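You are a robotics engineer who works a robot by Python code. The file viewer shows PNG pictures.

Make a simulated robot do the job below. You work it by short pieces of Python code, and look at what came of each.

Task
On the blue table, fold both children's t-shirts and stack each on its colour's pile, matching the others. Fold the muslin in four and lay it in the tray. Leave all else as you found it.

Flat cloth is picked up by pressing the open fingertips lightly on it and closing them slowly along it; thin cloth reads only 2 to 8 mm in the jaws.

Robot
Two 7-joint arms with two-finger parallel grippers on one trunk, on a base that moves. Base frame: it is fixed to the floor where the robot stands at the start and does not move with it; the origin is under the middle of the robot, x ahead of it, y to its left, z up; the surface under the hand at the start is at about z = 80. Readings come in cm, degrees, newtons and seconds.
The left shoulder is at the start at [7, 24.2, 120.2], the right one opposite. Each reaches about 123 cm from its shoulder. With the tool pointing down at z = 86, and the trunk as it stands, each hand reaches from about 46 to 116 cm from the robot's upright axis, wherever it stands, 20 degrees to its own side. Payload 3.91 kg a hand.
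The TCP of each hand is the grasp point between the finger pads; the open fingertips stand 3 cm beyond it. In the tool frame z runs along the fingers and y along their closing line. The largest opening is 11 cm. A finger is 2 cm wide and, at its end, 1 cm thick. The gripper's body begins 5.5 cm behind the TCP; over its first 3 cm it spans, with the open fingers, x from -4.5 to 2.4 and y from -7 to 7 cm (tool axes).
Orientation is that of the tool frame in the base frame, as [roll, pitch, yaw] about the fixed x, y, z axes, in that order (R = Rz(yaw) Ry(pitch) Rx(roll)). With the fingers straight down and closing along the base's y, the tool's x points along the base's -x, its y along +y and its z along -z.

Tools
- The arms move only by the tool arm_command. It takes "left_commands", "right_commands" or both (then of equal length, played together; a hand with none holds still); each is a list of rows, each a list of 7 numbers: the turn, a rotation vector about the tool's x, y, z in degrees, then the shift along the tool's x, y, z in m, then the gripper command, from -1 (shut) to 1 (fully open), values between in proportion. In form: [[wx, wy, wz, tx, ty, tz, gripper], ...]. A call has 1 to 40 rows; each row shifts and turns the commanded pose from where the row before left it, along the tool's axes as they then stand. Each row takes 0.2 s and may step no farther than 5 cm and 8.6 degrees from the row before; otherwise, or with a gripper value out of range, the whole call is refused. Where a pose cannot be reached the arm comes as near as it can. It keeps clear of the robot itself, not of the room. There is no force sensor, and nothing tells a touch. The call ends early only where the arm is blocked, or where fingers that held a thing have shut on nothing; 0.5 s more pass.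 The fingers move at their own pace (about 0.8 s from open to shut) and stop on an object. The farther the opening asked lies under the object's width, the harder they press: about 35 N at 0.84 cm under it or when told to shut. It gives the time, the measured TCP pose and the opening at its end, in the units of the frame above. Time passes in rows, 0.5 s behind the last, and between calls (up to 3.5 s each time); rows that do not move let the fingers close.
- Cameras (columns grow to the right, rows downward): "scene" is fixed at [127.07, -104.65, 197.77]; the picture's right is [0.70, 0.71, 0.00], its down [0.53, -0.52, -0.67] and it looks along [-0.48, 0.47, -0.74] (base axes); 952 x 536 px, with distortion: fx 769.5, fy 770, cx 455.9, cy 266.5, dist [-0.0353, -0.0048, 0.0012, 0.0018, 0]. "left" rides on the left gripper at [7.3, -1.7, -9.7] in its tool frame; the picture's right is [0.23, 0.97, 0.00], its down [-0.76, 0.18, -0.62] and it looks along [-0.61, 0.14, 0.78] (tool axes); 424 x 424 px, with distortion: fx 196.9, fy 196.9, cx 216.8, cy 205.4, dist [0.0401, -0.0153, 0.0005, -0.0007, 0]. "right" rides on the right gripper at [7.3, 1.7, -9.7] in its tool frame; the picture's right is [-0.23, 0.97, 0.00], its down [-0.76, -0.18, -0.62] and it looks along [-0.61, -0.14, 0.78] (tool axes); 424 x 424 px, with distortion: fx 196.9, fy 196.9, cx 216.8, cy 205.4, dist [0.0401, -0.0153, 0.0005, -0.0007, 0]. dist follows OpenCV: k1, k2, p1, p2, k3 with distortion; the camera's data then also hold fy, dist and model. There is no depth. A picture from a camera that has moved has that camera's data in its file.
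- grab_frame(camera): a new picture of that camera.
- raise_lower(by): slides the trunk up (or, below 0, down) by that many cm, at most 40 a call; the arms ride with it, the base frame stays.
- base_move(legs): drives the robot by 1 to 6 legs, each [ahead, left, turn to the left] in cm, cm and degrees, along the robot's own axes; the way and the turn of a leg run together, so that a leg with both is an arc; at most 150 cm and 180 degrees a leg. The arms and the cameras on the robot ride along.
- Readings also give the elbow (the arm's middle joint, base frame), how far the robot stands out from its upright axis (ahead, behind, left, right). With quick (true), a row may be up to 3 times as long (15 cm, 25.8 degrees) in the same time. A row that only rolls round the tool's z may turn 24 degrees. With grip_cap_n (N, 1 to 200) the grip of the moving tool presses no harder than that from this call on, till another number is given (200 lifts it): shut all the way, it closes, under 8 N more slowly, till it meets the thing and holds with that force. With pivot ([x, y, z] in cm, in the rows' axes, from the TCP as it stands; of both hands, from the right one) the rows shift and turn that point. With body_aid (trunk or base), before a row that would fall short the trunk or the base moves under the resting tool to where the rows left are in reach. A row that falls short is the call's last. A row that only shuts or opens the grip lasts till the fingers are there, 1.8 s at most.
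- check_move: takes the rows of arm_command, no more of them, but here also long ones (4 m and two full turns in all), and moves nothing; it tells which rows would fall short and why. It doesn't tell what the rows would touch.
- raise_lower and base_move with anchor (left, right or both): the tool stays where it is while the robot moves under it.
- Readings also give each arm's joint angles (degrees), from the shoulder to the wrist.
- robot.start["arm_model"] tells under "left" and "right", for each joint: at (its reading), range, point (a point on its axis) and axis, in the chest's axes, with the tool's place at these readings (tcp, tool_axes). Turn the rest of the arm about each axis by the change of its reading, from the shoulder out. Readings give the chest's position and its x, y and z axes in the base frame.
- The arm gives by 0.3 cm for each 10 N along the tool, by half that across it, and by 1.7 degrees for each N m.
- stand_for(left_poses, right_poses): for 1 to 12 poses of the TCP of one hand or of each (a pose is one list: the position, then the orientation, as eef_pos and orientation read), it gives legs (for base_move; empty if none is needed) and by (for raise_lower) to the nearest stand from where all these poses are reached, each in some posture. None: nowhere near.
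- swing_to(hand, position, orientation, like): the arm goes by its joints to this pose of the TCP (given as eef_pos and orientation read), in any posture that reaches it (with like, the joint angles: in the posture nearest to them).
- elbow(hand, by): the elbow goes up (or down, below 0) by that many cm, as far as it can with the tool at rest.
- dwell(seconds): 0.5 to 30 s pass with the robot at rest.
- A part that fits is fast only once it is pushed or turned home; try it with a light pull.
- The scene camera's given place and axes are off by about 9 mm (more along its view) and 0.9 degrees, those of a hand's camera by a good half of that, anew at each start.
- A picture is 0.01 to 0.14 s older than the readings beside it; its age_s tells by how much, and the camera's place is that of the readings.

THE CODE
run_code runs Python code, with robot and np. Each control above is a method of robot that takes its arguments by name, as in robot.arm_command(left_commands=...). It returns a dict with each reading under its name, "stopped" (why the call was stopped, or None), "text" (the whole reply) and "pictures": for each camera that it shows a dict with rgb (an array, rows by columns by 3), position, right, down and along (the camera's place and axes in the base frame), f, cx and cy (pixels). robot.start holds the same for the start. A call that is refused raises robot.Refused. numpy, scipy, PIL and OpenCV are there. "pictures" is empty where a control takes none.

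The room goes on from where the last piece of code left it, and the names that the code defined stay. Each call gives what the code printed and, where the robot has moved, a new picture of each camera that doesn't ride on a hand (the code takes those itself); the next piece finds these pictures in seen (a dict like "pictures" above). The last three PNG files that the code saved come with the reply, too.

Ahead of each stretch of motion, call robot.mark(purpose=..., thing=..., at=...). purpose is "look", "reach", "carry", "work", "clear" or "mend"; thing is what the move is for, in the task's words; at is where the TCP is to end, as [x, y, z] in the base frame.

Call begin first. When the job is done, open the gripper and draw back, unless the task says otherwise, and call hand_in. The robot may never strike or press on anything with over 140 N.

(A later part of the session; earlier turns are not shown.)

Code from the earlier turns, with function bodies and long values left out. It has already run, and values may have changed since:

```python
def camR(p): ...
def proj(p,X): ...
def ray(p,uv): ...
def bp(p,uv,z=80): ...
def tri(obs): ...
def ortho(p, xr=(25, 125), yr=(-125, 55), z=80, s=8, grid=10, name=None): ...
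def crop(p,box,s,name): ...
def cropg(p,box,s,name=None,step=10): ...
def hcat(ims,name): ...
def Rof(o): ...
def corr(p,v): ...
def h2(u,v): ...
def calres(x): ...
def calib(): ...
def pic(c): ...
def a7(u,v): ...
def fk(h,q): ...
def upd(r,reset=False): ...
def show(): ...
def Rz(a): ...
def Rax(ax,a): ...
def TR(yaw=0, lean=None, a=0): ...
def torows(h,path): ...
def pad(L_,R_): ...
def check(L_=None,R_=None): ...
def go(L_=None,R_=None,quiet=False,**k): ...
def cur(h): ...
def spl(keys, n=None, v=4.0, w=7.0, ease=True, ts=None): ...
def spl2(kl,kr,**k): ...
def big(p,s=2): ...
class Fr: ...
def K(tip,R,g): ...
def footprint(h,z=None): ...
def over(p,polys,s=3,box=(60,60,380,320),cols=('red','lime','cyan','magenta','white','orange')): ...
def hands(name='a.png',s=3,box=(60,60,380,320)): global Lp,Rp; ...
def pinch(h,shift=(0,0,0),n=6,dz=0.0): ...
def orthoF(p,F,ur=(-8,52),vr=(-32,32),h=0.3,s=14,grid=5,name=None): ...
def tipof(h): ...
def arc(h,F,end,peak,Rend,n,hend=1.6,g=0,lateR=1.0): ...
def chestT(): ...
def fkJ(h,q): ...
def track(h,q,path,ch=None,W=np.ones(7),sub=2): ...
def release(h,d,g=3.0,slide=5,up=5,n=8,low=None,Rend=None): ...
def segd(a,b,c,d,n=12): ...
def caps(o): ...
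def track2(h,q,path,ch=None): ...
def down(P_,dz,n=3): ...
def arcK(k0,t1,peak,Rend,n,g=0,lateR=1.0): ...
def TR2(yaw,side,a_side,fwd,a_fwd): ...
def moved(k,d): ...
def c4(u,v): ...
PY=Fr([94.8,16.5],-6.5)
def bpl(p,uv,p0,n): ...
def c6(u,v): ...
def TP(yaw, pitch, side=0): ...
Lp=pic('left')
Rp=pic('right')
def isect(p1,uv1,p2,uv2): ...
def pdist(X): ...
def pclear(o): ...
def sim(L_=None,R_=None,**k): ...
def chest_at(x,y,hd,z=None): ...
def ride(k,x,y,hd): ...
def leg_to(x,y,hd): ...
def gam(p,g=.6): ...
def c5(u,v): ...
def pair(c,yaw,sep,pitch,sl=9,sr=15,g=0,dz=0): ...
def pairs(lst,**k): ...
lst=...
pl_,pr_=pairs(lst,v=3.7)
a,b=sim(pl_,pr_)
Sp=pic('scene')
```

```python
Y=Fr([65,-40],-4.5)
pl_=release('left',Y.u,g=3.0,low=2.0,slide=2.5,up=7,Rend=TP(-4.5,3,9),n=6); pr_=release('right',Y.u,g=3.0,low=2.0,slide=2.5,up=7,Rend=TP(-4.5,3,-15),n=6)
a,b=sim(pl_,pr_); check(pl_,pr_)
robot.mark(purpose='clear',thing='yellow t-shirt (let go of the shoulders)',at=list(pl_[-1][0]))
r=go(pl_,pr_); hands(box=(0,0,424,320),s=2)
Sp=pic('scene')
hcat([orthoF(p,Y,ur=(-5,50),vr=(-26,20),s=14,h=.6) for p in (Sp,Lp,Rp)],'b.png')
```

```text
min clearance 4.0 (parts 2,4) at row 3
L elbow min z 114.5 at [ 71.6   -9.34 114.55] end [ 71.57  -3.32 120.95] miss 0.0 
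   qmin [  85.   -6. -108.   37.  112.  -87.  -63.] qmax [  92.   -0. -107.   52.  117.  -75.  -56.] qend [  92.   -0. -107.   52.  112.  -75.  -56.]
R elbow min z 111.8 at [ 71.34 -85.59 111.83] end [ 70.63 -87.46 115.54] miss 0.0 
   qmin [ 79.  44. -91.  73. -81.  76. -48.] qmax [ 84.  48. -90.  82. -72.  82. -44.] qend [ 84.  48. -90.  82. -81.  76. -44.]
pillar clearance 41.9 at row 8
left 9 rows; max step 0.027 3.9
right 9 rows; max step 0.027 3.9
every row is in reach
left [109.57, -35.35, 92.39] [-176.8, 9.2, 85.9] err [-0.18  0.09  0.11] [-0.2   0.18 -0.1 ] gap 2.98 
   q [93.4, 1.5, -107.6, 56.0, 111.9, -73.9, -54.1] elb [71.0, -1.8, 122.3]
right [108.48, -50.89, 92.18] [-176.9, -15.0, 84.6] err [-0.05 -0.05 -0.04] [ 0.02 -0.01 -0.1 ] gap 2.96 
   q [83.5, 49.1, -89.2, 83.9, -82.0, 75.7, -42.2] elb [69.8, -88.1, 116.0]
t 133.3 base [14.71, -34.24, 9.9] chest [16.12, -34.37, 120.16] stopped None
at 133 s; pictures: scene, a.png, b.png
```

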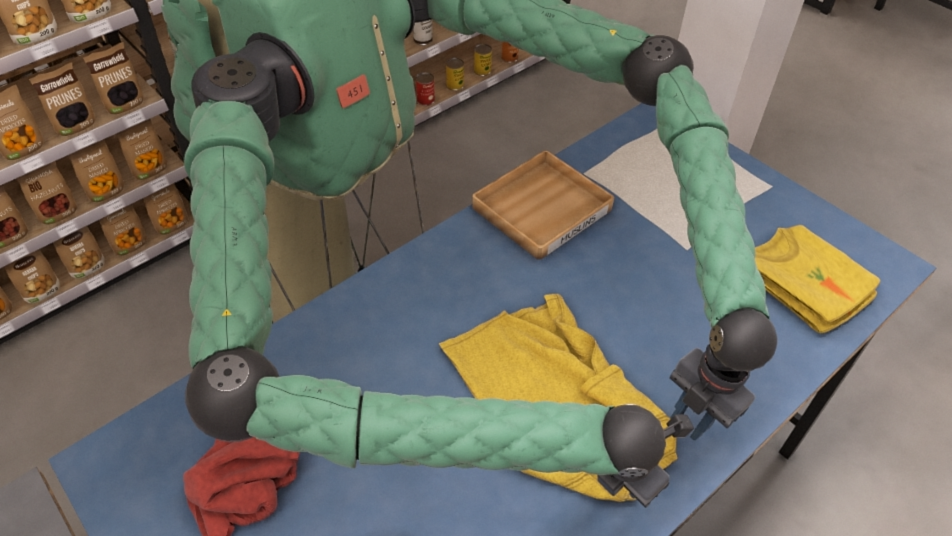

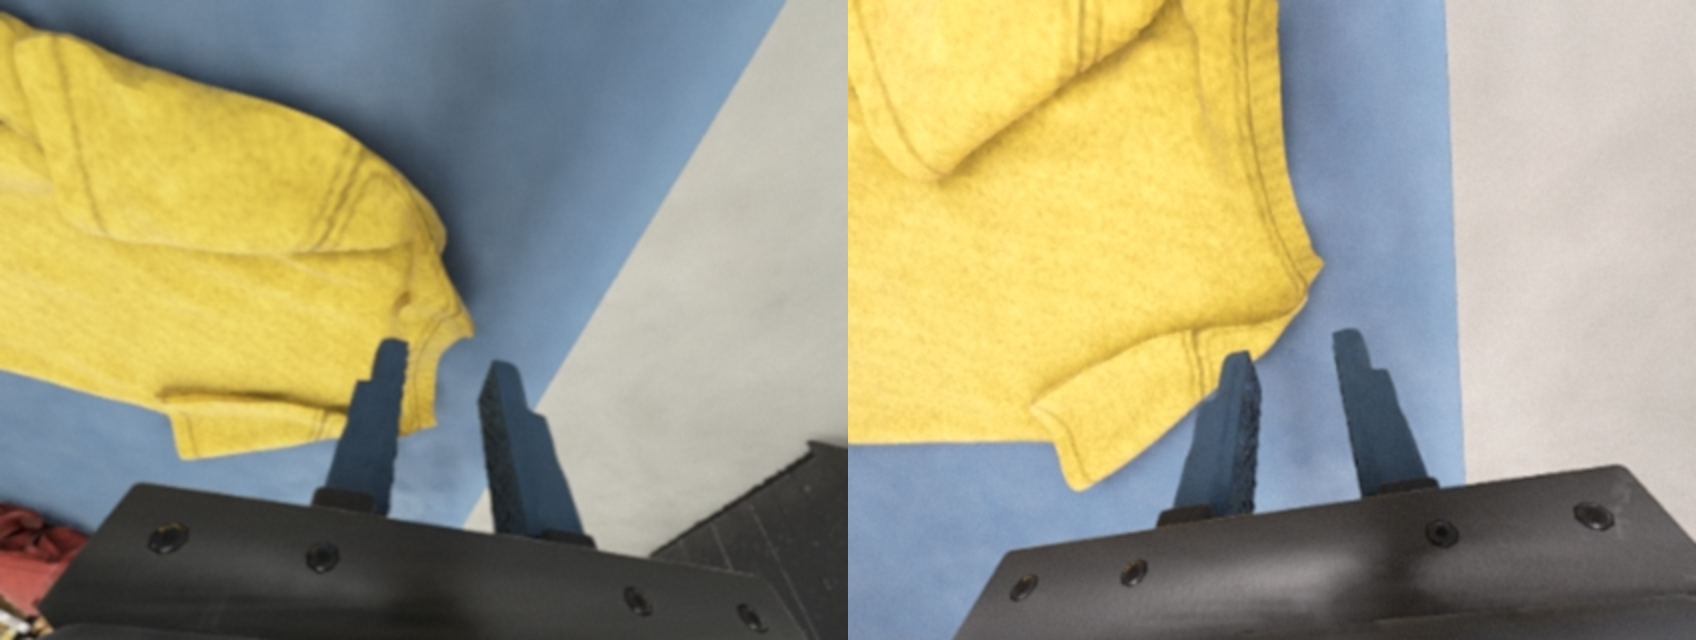

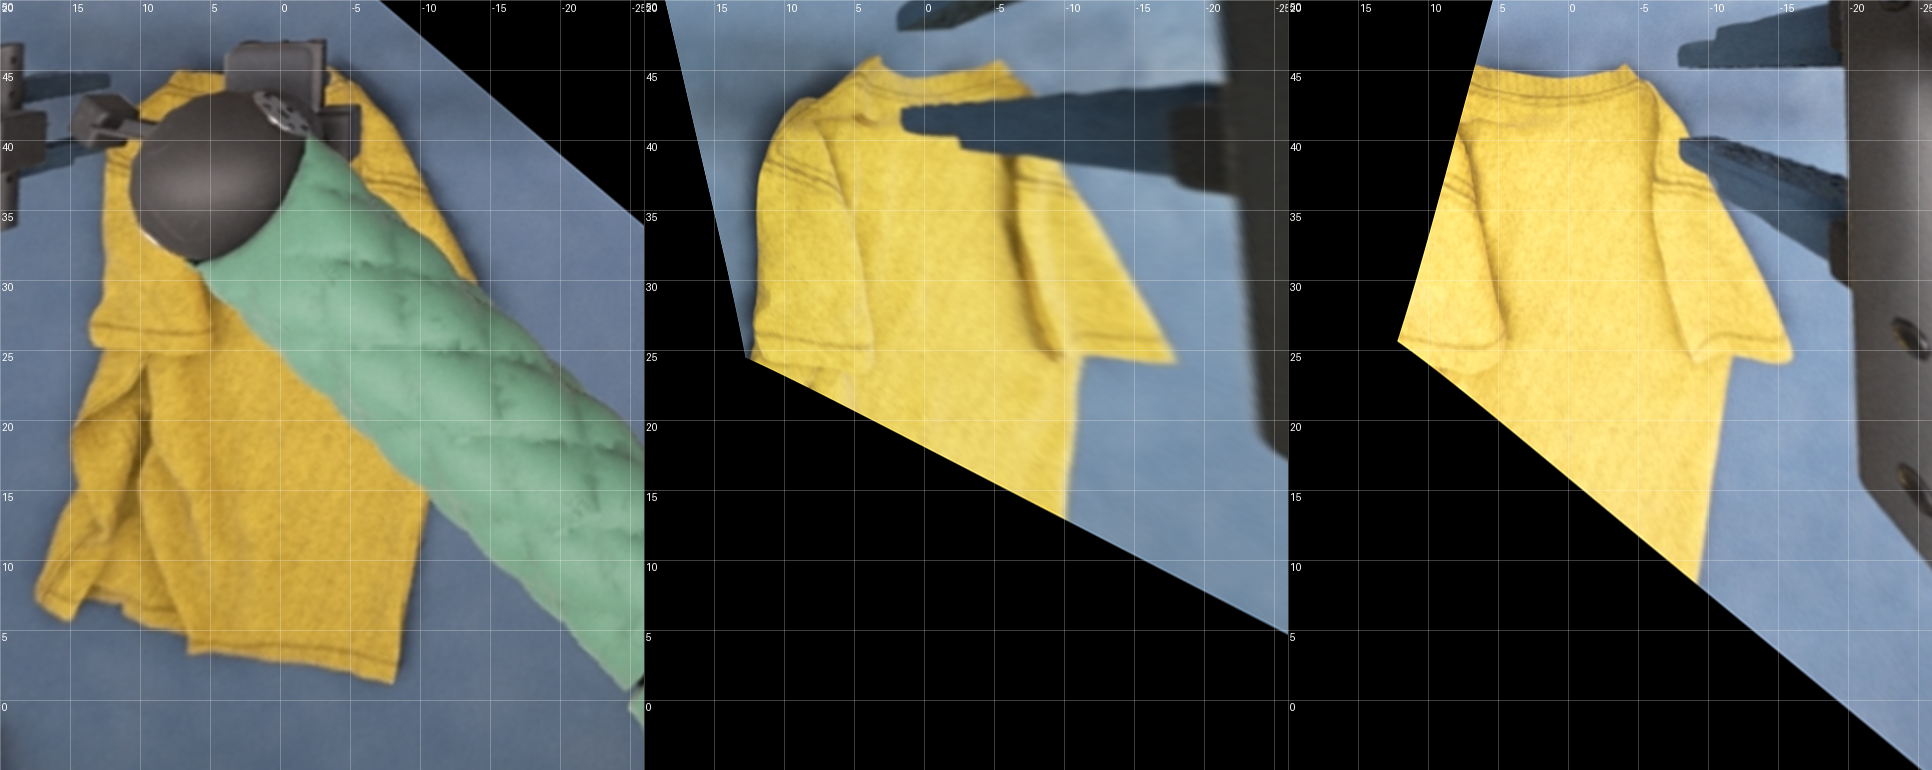

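```python
kl=[cur('left'),K(Y(28,13,11),TR(-55,Y.v,4),4),K(Y(8,14,7),TR(-15),4)]
kr=[cur('right'),K(Y(25,-9,9),TR(-55,-Y.v,8),4),K(Y(3.3,-5.9,4),TR(-13.5),4)]
pl_,pr_=spl2(kl,kr); a,b=sim(pl_,pr_); check(pl_,pr_)
robot.mark(purpose='reach',thing='yellow t-shirt (hem corners)',at=list(pl_[-1][0]))
r=go(pl_,pr_); hands()
Sp=pic('scene')
hcat([orthoF(p,Y,ur=(-5,50),vr=(-20,24),s=14,h=.6) for p in (Sp,Lp,Rp)],'b.png')
```

```text
min clearance 4.2 (parts 2,4) at row 0
L elbow min z 121.5 at [ 71.48  -2.71 121.45] end [ 63.97  13.19 137.52] miss 0.0 
   qmin [  93.    0. -127.   54.   96.  -74.  -54.] qmax [ 112.   18. -108.  118.  112.  -55.   66.] qend [ 112.   18. -127.  118.   96.  -55.   66.]
R elbow min z 114.6 at [ 63.87 -95.3  114.58] end [ 63.87 -95.3  114.58] miss 0.0 
   qmin [  81.   49. -100.   83. -107.   76.  -77.] qmax [ 84.  63. -89. 137. -82.  81. -44.] qend [  81.   59. -100.  137. -107.   81.  -77.]
pillar clearance 25.3 at row 11
left 15 rows; max step 0.034 6.5
right 15 rows; max step 0.038 6.7
every row is in reach
left [73.96, -26.6, 90.0] [179.9, -0.2, 164.9] err [-0.11  0.07  0.  ] [ 0.15  0.17 -0.1 ] gap 4.08 
   q [113.7, 17.5, -128.2, 118.9, 97.3, -53.4, 66.3] elb [63.2, 12.7, 139.0]
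right [67.83, -46.23, 86.84] [180.0, -0.1, 166.5] err [ 0.   -0.09 -0.16] [ 0.02  0.1  -0.  ] gap 4.07 
   q [81.8, 59.0, -100.8, 137.7, -106.6, 81.3, -76.2] elb [63.5, -95.4, 115.0]
t 137.4 base [14.71, -34.24, 9.9] chest [15.73, -34.27, 119.97] stopped None
at 137 s; pictures: scene, a.png, b.png
```

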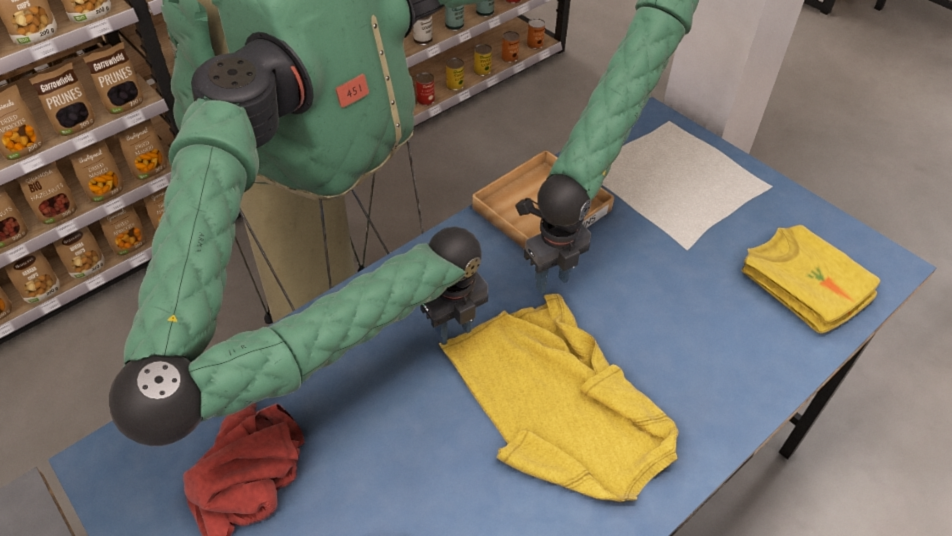

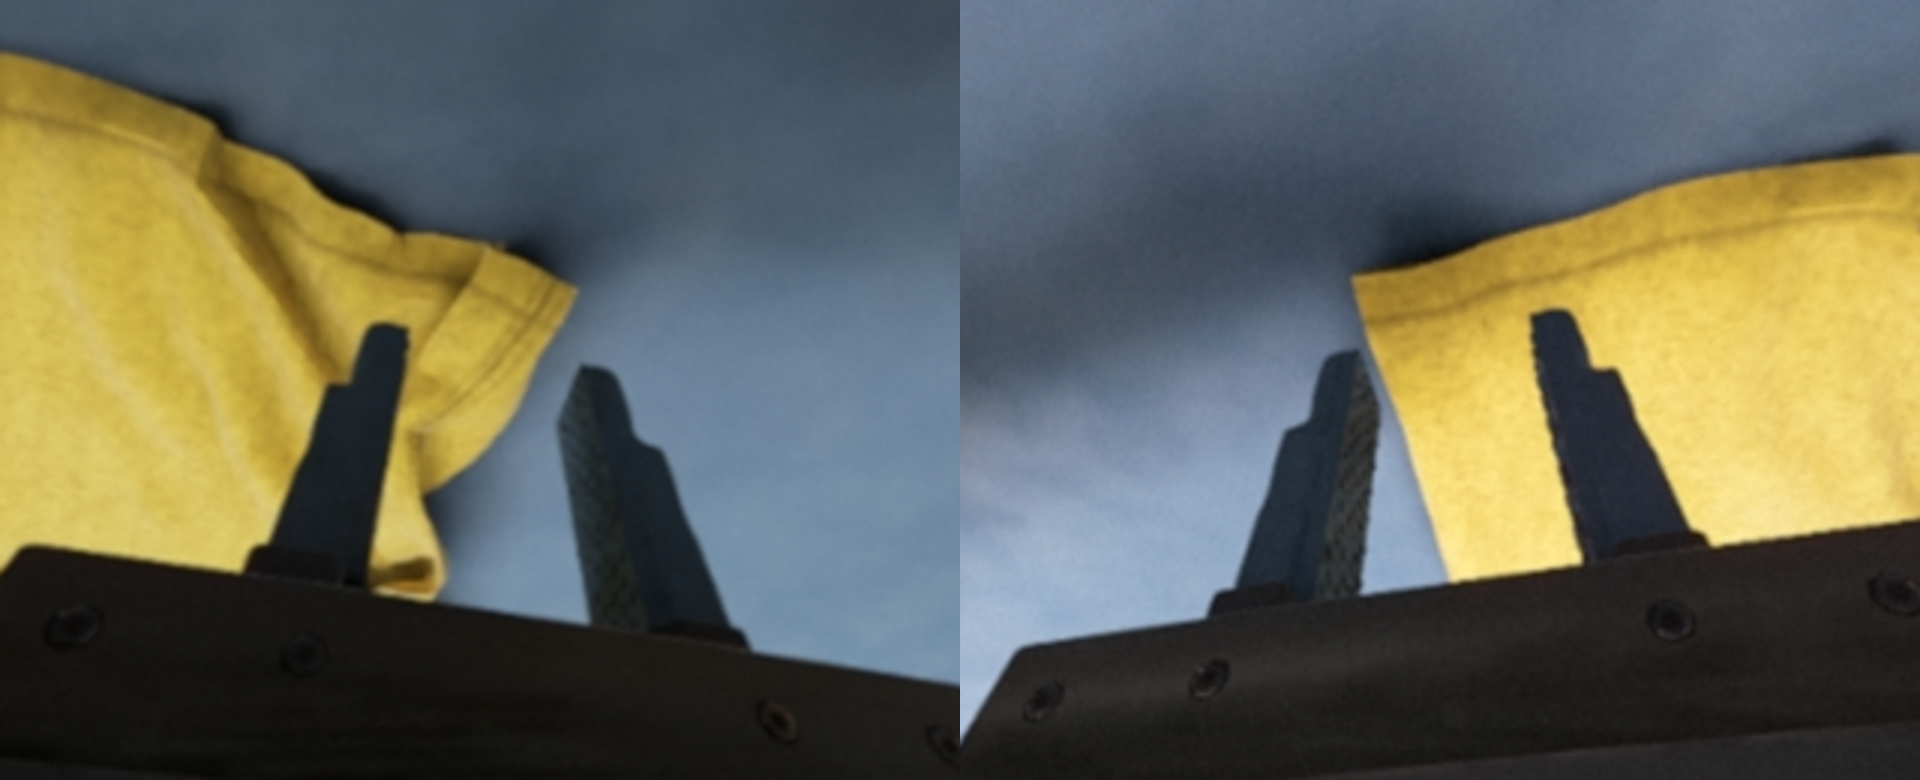

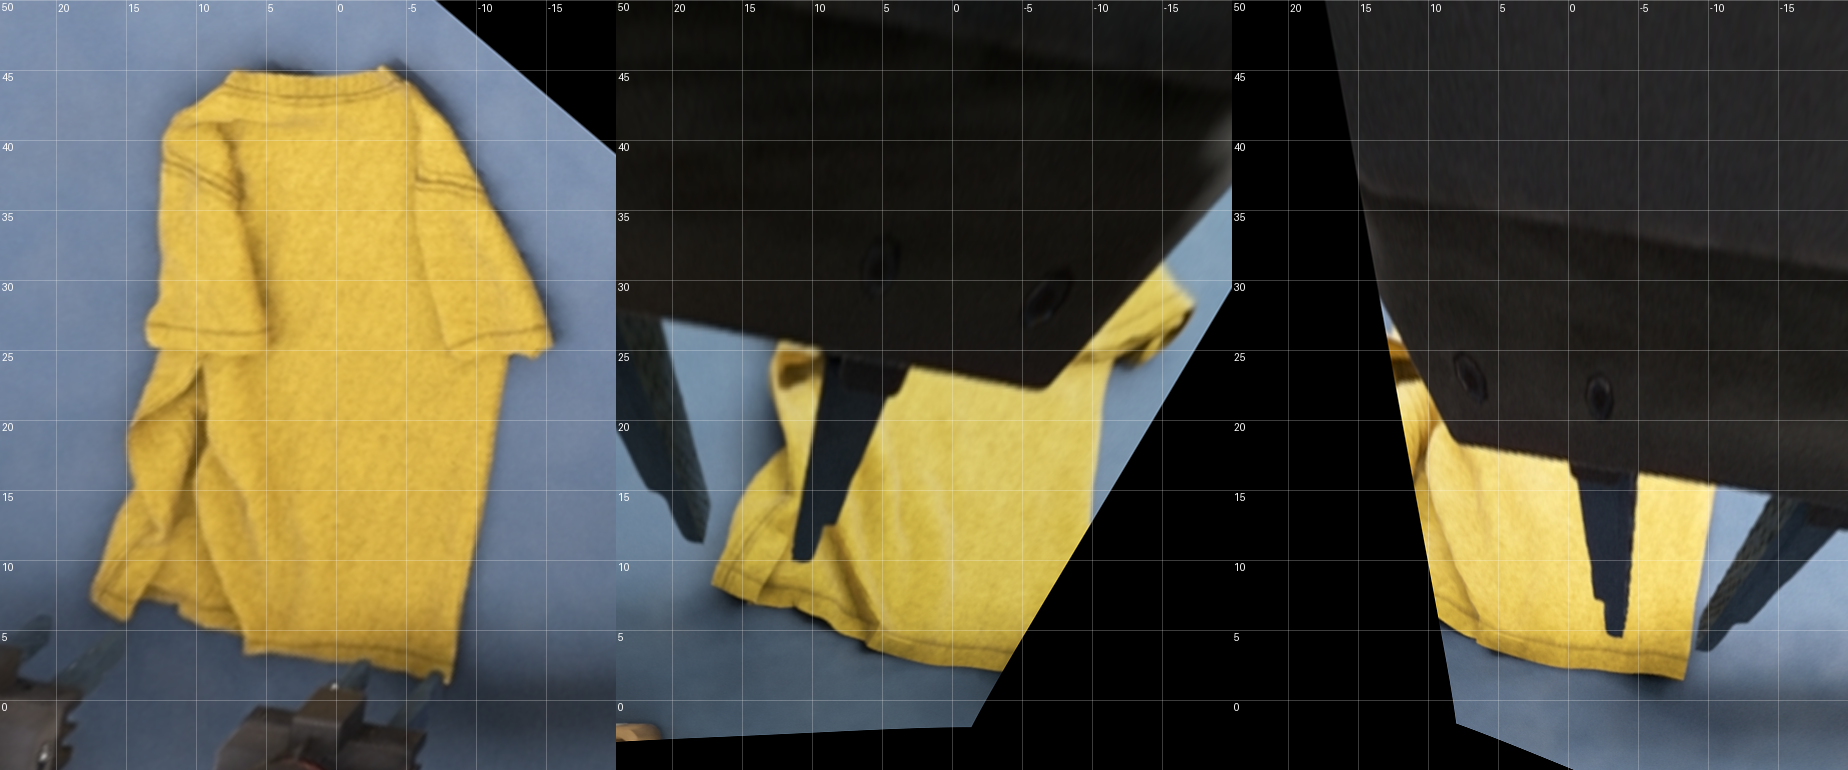

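```python
RL=TR(-22);RR=TR(-13.5)
kl=[cur('left'),K(Y(9.4,14.5,2.5),RL,4),K(Y(9.4,14.5,-.05),RL,4)]
kr=[cur('right'),K(Y(3.8,-6.0,2),RR,4),K(Y(3.8,-6.0,-.05),RR,4)]
pl_,pr_=spl2(kl,kr,v=1.6); r=go(pl_,pr_)
r=go(pinch('left',-1.5*RL[:,1],n=5),pinch('right',1.8*RR[:,1],n=5)); hands()
print(Y.inv(tipof('left')),Y.inv(tipof('right')))
```

```text
left [75.36, -26.21, 83.24] [-179.7, 0.2, 157.9] err [-0.15  0.07  0.29] [-0.35 -0.07 -0.1 ] gap 4.07 
   q [105.6, 18.0, -128.0, 115.1, 89.9, -53.6, 60.2] elb [65.1, 13.5, 132.0]
right [68.35, -46.31, 83.18] [179.7, 0.1, 166.6] err [ 0.03 -0.03  0.23] [ 0.27 -0.17  0.1 ] gap 3.95 
   q [78.8, 58.5, -102.3, 135.4, -110.6, 78.9, -77.0] elb [63.5, -95.1, 113.3]
t 139.6 base [14.71, -34.24, 9.9] chest [15.57, -34.25, 120.06] stopped None
left [74.88, -27.5, 83.25] [179.8, 0.3, 157.8] err [-0.07  0.17  0.3 ] [ 0.07 -0.35 -0.2 ] gap 0.49 
   q [105.9, 16.4, -128.0, 115.4, 89.7, -53.6, 61.8] elb [65.7, 12.1, 132.3]
right [68.75, -44.71, 83.19] [-180.0, 0.1, 166.6] err [ 0.01 -0.18  0.24] [-0.02 -0.1   0.1 ] gap 0.46 
   q [78.8, 56.3, -101.8, 134.5, -110.0, 79.7, -75.8] elb [65.0, -93.5, 112.9]
t 141.0 base [14.71, -34.24, 9.9] chest [15.61, -34.26, 120.0] stopped None
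[ 8.95 13.07] [ 4.08 -4.22]
at 141 s; pictures: scene, a.png
```

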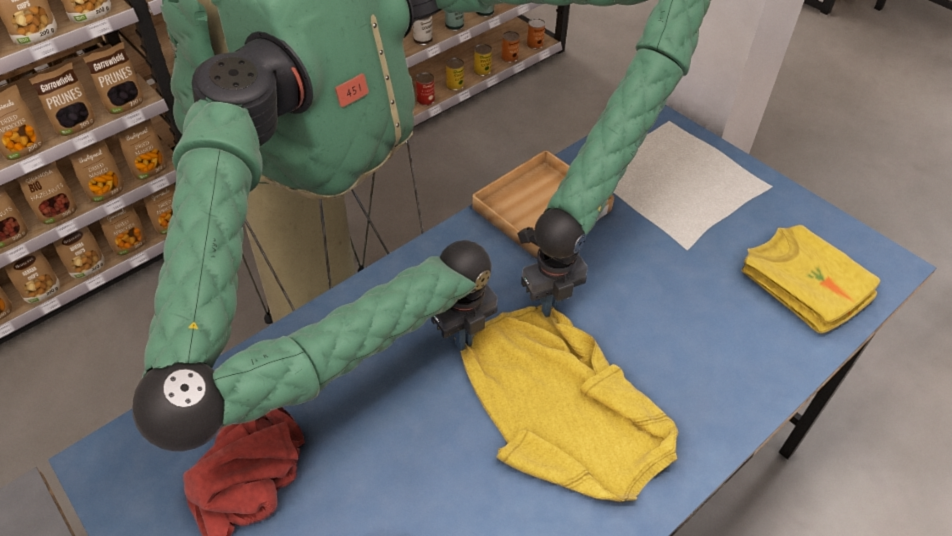

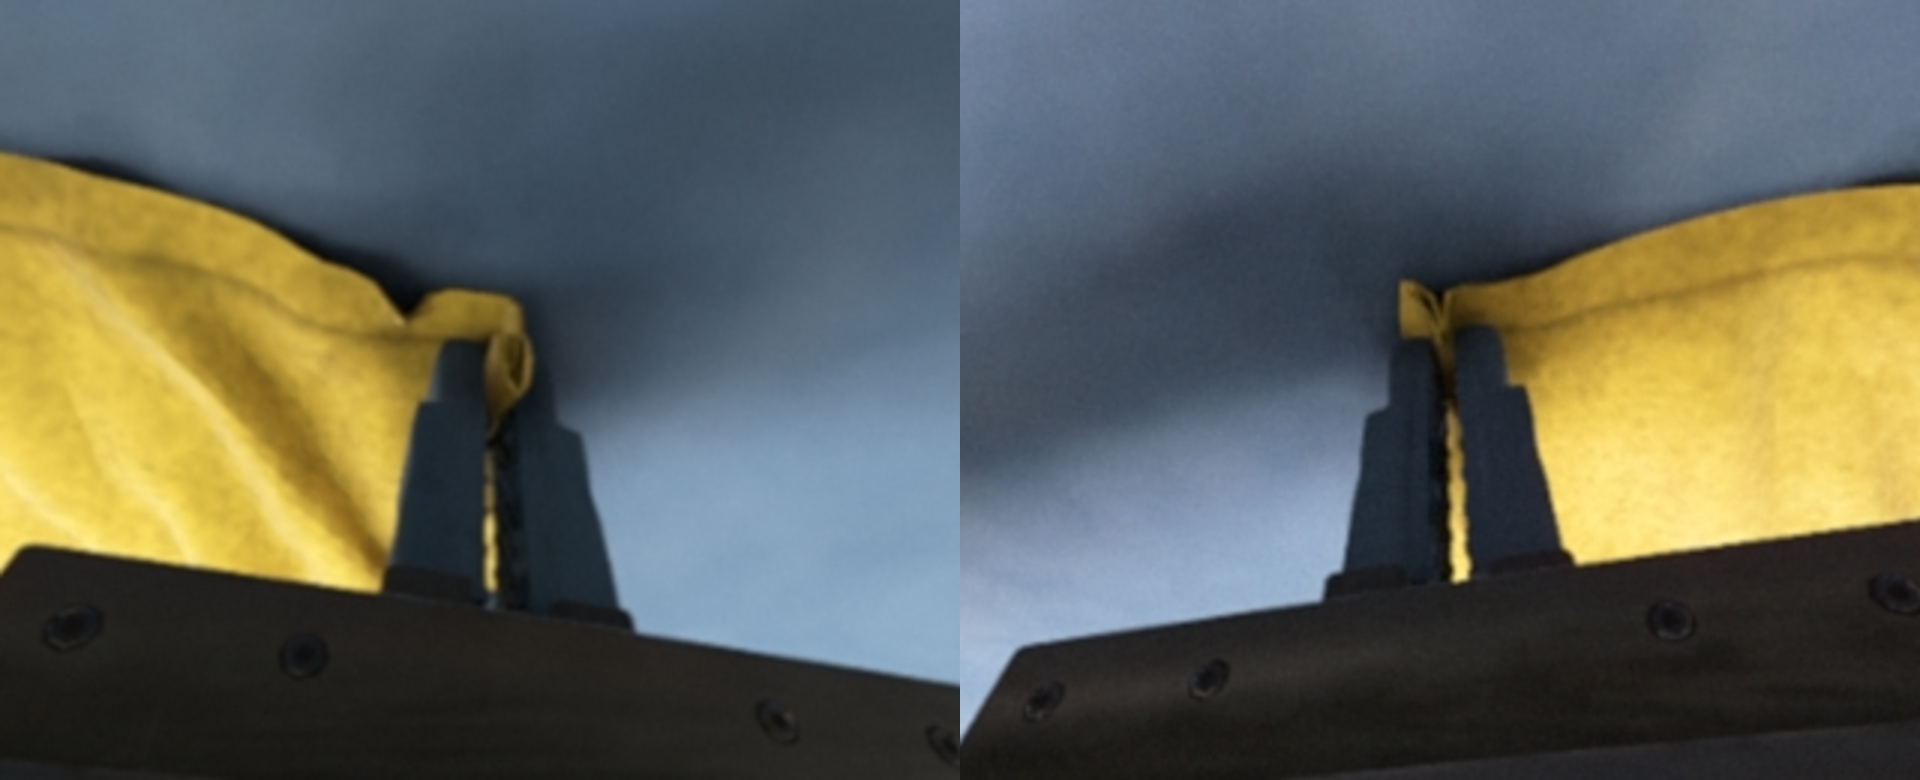

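```python
def pairV(c,yaw,sep,pitch=0,side=8,g=0):
    v=Rz(yaw)[:,1]; c=np.array(c,float); P_=Rax(v,pitch)
    return K(c+v*sep/2,P_@TR(yaw,v,side),g),K(c-v*sep/2,P_@TR(yaw,-v,side),g)
lst=[pairV(Y(8,4,8),-12,20.5,3),pairV(Y(12,3,20),-6,22,6)]
pl_,pr_=pairs(lst,v=3); a,b=sim(pl_,pr_); check(pl_,pr_)
robot.mark(purpose='work',thing='yellow t-shirt (spread the hem)',at=list(pl_[-1][0]))
r=go(pl_,pr_); hands(box=(0,0,424,320),s=2)
Sp=pic('scene'); crop(Sp,(400,200,740,536),3,'c.png')
```

```text
min clearance 2.1 (parts 3,3) at row 0
L elbow min z 131.7 at [ 65.64  12.32 131.69] end [ 60.22  17.86 139.17] miss 0.0 
   qmin [ 105.   16. -127.  110.   92.  -64.   59.] qmax [ 114.   24. -116.  114.  116.  -54.   60.] qend [ 114.   24. -116.  110.  116.  -64.   59.]
R elbow min z 113.1 at [ 64.54 -93.77 113.11] end [ 59.77 -98.79 121.  ] miss 0.0 
   qmin [  79.   57. -101.  128. -109.   75. -101.] qmax [ 92.  65. -90. 134. -81.  84. -78.] qend [  92.   65.  -90.  128.  -81.   84. -101.]
pillar clearance 21.0 at row 6
left 10 rows; max step 0.025 4.1
right 10 rows; max step 0.027 2.6
every row is in reach
left [78.59, -26.47, 102.96] [-171.9, -6.1, 173.7] err [-0.11  0.16  0.01] [-0.09  0.11 -0.29] gap 0.47 
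   q [114.7, 24.9, -116.3, 112.3, 115.8, -63.9, 59.3] elb [59.7, 18.5, 139.8]
right [76.32, -49.43, 102.82] [172.0, -5.9, 173.9] err [ 0.01 -0.09 -0.13] [-0.01 -0.1  -0.1 ] gap 0.44 
   q [92.4, 65.2, -90.2, 129.3, -81.3, 83.9, -99.7] elb [59.6, -99.1, 121.3]
t 143.5 base [14.71, -34.24, 9.9] chest [15.74, -34.27, 120.13] stopped None
at 144 s; pictures: scene, a.png, c.png
```

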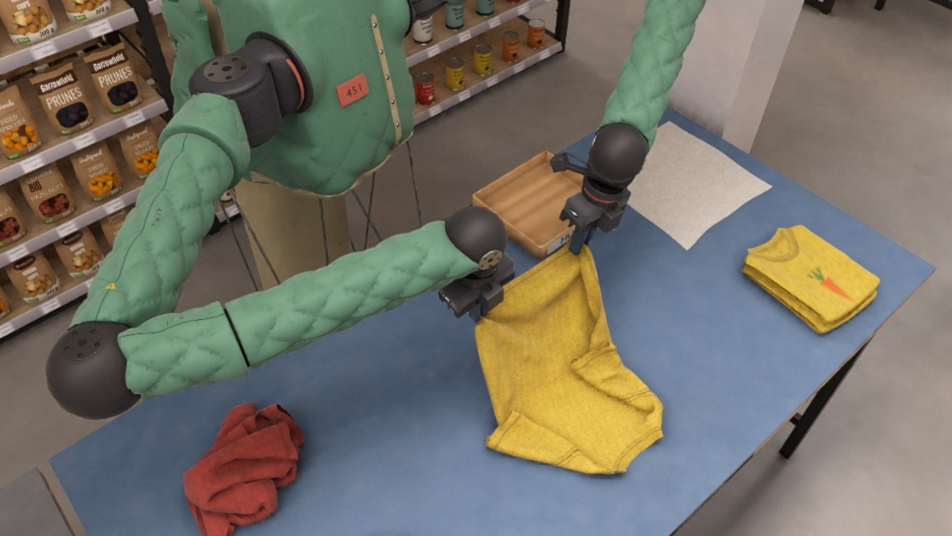

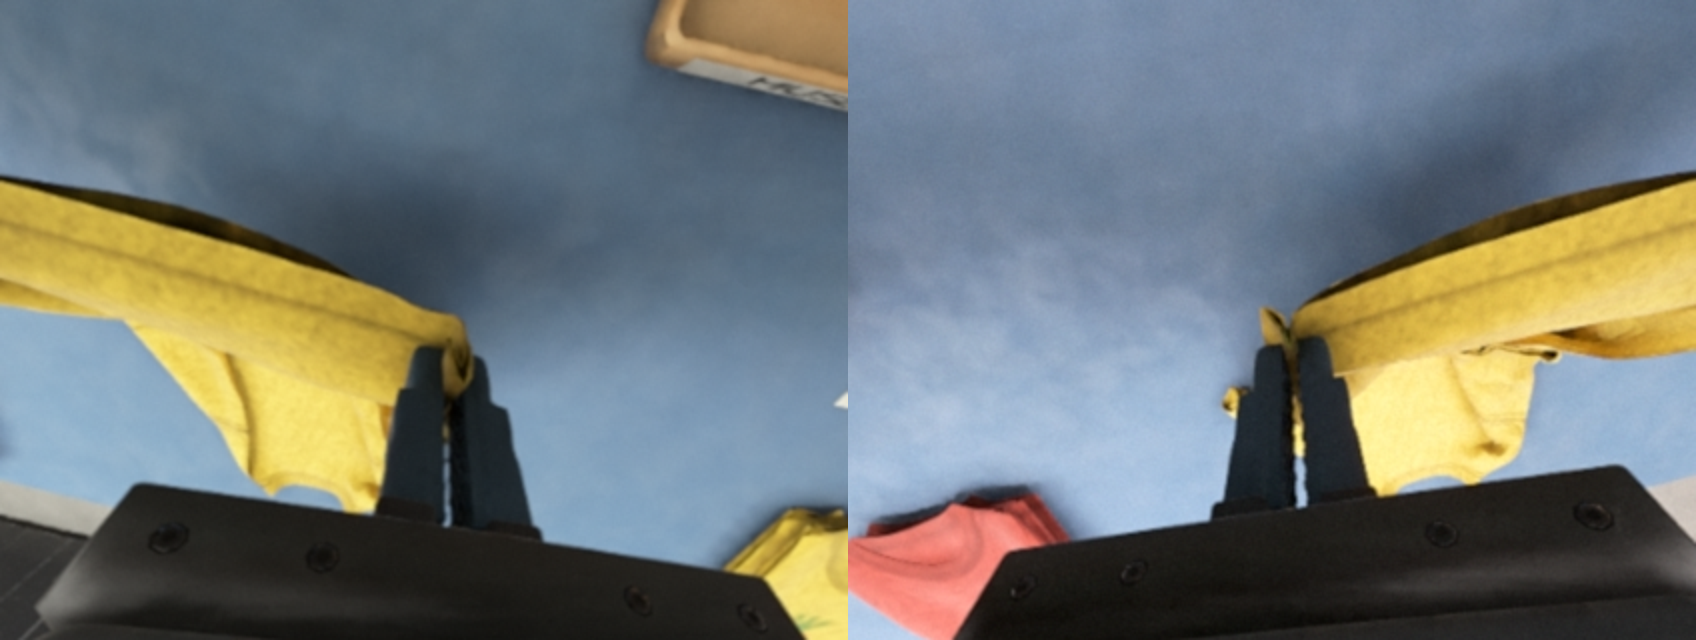

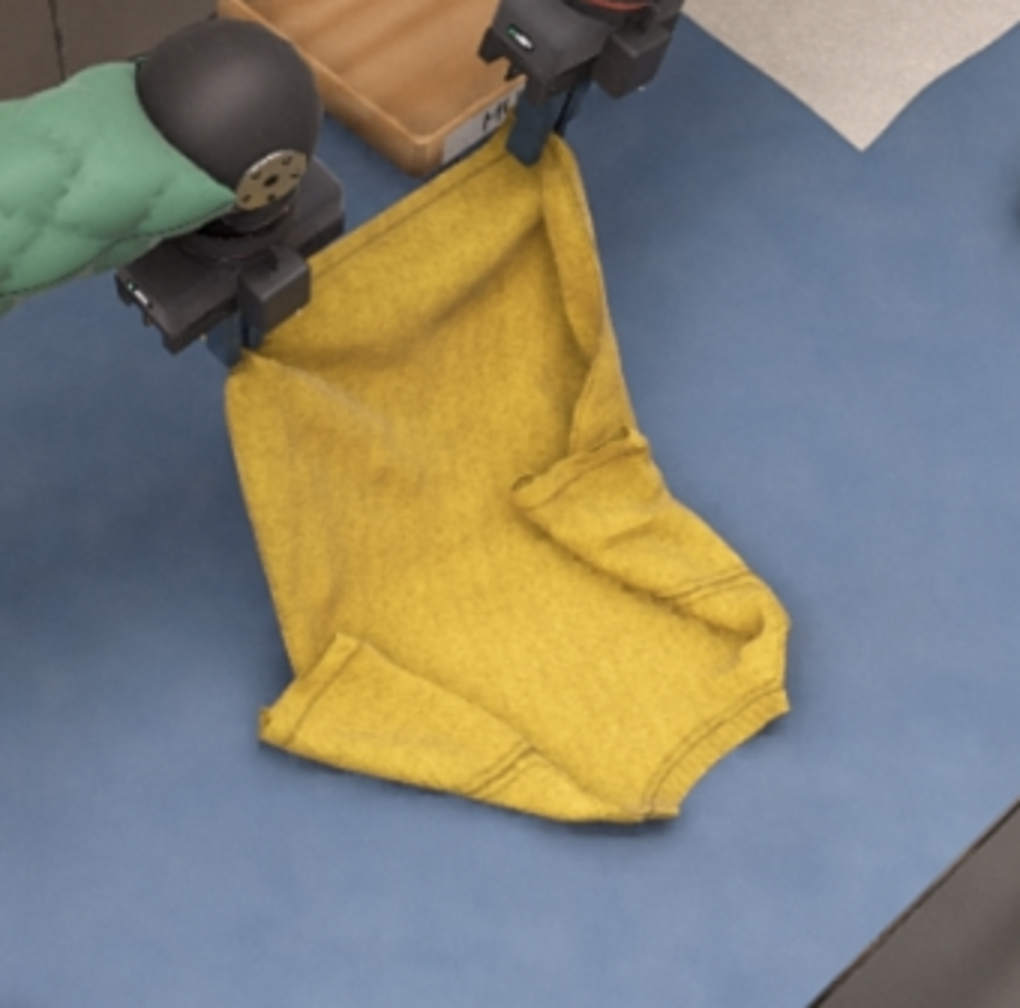

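```python
lst=[pairV(Y(24,2.5,34),-4.5,22.6,0),pairV(Y(36,2,46),-4.5,22.6,-15)]
pl_,pr_=pairs(lst,v=3.7); a,b=sim(pl_,pr_); check(pl_,pr_)
r=go(pl_,pr_); hands(box=(0,0,424,320),s=2)
Sp=pic('scene'); crop(Sp,(500,120,840,500),3,'c.png')
```

```text
min clearance 8.5 (parts 3,3) at row 0
L elbow min z 139.5 at [ 60.28  17.81 139.49] end [ 60.94   9.1  146.75] miss 0.0 
   qmin [ 114.   15. -116.   78.  116.  -73.   44.] qmax [ 121.   24. -108.  110.  121.  -65.   58.] qend [ 121.   15. -108.   78.  117.  -72.   44.]
R elbow min z 121.4 at [ 59.94 -98.76 121.36] end [ 65.45 -92.14 130.53] miss 0.0 
   qmin [  92.   54.  -90.   98.  -86.   84. -122.] qmax [ 107.   65.  -83.  127.  -77.   94. -101.] qend [ 107.   54.  -83.   98.  -86.   94. -122.]
pillar clearance 21.2 at row 0
left 12 rows; max step 0.035 3.2
right 12 rows; max step 0.035 3.2
every row is in reach
left [101.09, -29.02, 128.85] [-172.0, 14.9, 175.4] err [-0.11  0.07 -0.02] [ 0.01  0.1  -0.1 ] gap 0.47 
   q [122.4, 15.9, -107.6, 80.7, 116.5, -71.6, 44.6] elb [60.0, 10.0, 147.5]
right [99.3, -52.52, 128.77] [172.0, 15.2, 175.6] err [-0.06 -0.07 -0.1 ] [-0.02 -0.2   0.1 ] gap 0.44 
   q [107.0, 54.9, -82.3, 100.3, -86.1, 94.6, -120.4] elb [65.0, -92.7, 130.6]
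t 147.4 base [14.71, -34.24, 9.9] chest [15.92, -34.3, 120.02] stopped None
at 150 s; pictures: scene, a.png, c.png
```

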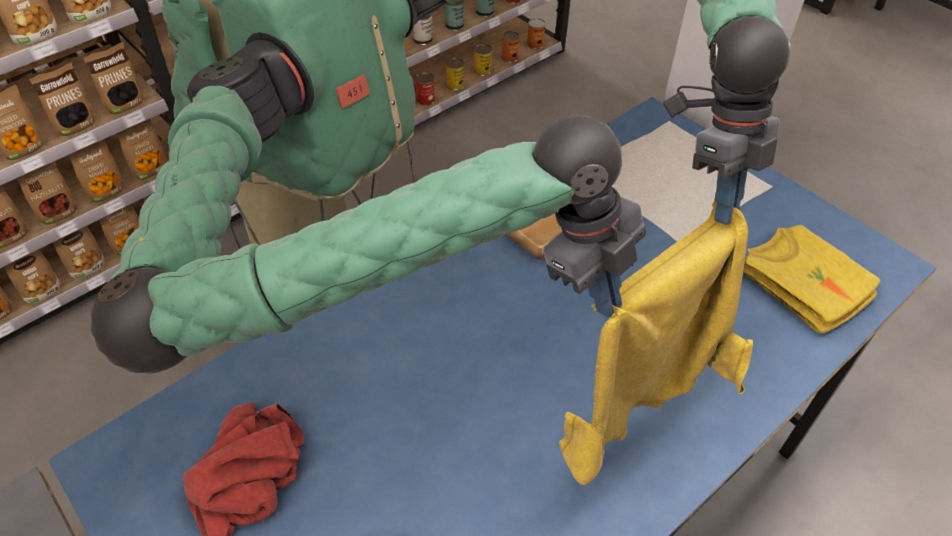

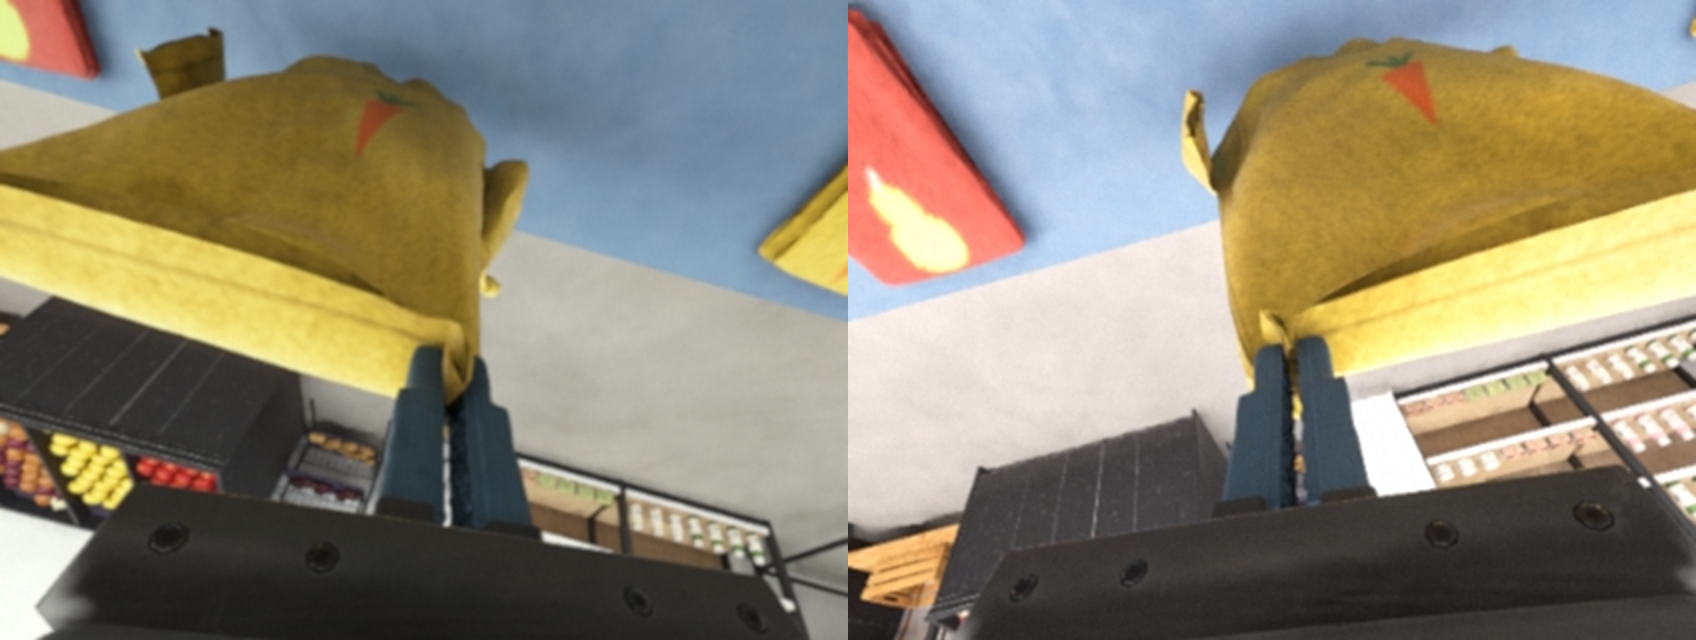

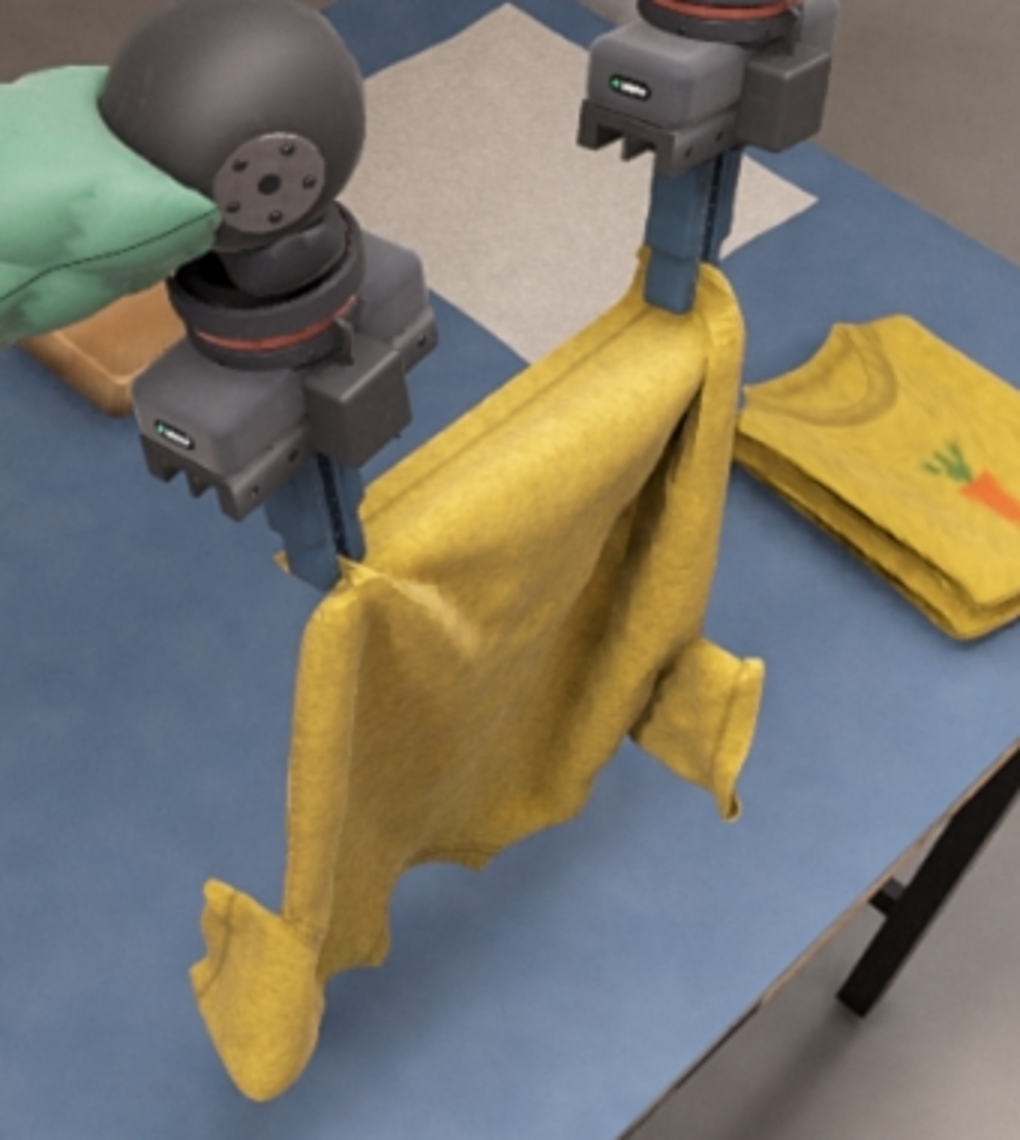

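```python
lst=[pairV(Y(47,3,45),-4.5,22.8,-20),pairV(Y(44,3,40),-4.5,22.8,-18),pairV(Y(29,3,27),-4.5,22.8,-12),pairV(Y(12,3,11),-4.5,22.8,-5,5),pairV(Y(2,3,1.2),-4.5,22.8,0,2)]
pl_,pr_=pairs(lst,v=3.6); a,b=sim(pl_,pr_); check(pl_,pr_)
r=go(pl_,pr_); hands(box=(0,0,424,320),s=2)
Sp=pic('scene'); crop(Sp,(400,250,760,536),4,'c.png');orthoF(Sp,Y,ur=(-5,52),vr=(-28,32),s=14,h=.6,name='b.png')
```

```text
min clearance 7.1 (parts 3,3) at row 25
L elbow min z 134.4 at [ 64.46  13.86 134.45] end [ 64.46  13.86 134.45] miss 0.0 
   qmin [ 109.    8. -131.   61.   87.  -72.   34.] qmax [ 121.   22. -108.  124.  117.  -49.   85.] qend [ 109.   18. -131.  124.   87.  -49.   85.]
R elbow min z 113.5 at [ 60.53 -97.94 113.5 ] end [ 60.53 -97.94 113.5 ] miss 0.0 
   qmin [  78.   48. -101.   85. -111.   78. -130.] qmax [106.  65. -83. 138. -86.  94. -88.] qend [  78.   63. -101.  138. -111.   78.  -88.]
pillar clearance 22.9 at row 17
left 26 rows; max step 0.041 1.5
right 26 rows; max step 0.041 1.5
every row is in reach
left [67.98, -25.54, 84.22] [-178.0, 0.2, 175.5] err [-0.15  0.16  0.02] [-0.02 -0.2   0.  ] gap 0.47 
   q [106.4, 21.1, -128.0, 125.1, 83.8, -53.3, 86.4] elb [63.7, 16.1, 132.4]
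right [66.33, -48.78, 84.07] [178.2, 0.1, 175.4] err [ 0.   -0.14 -0.13] [-0.21 -0.08 -0.1 ] gap 0.44 
   q [78.3, 63.2, -101.7, 139.0, -111.1, 78.0, -87.0] elb [60.3, -98.1, 113.7]
t 156.6 base [14.71, -34.24, 9.9] chest [15.69, -34.27, 120.01] stopped None
at 157 s; pictures: scene, a.png, c.png, b.png
```

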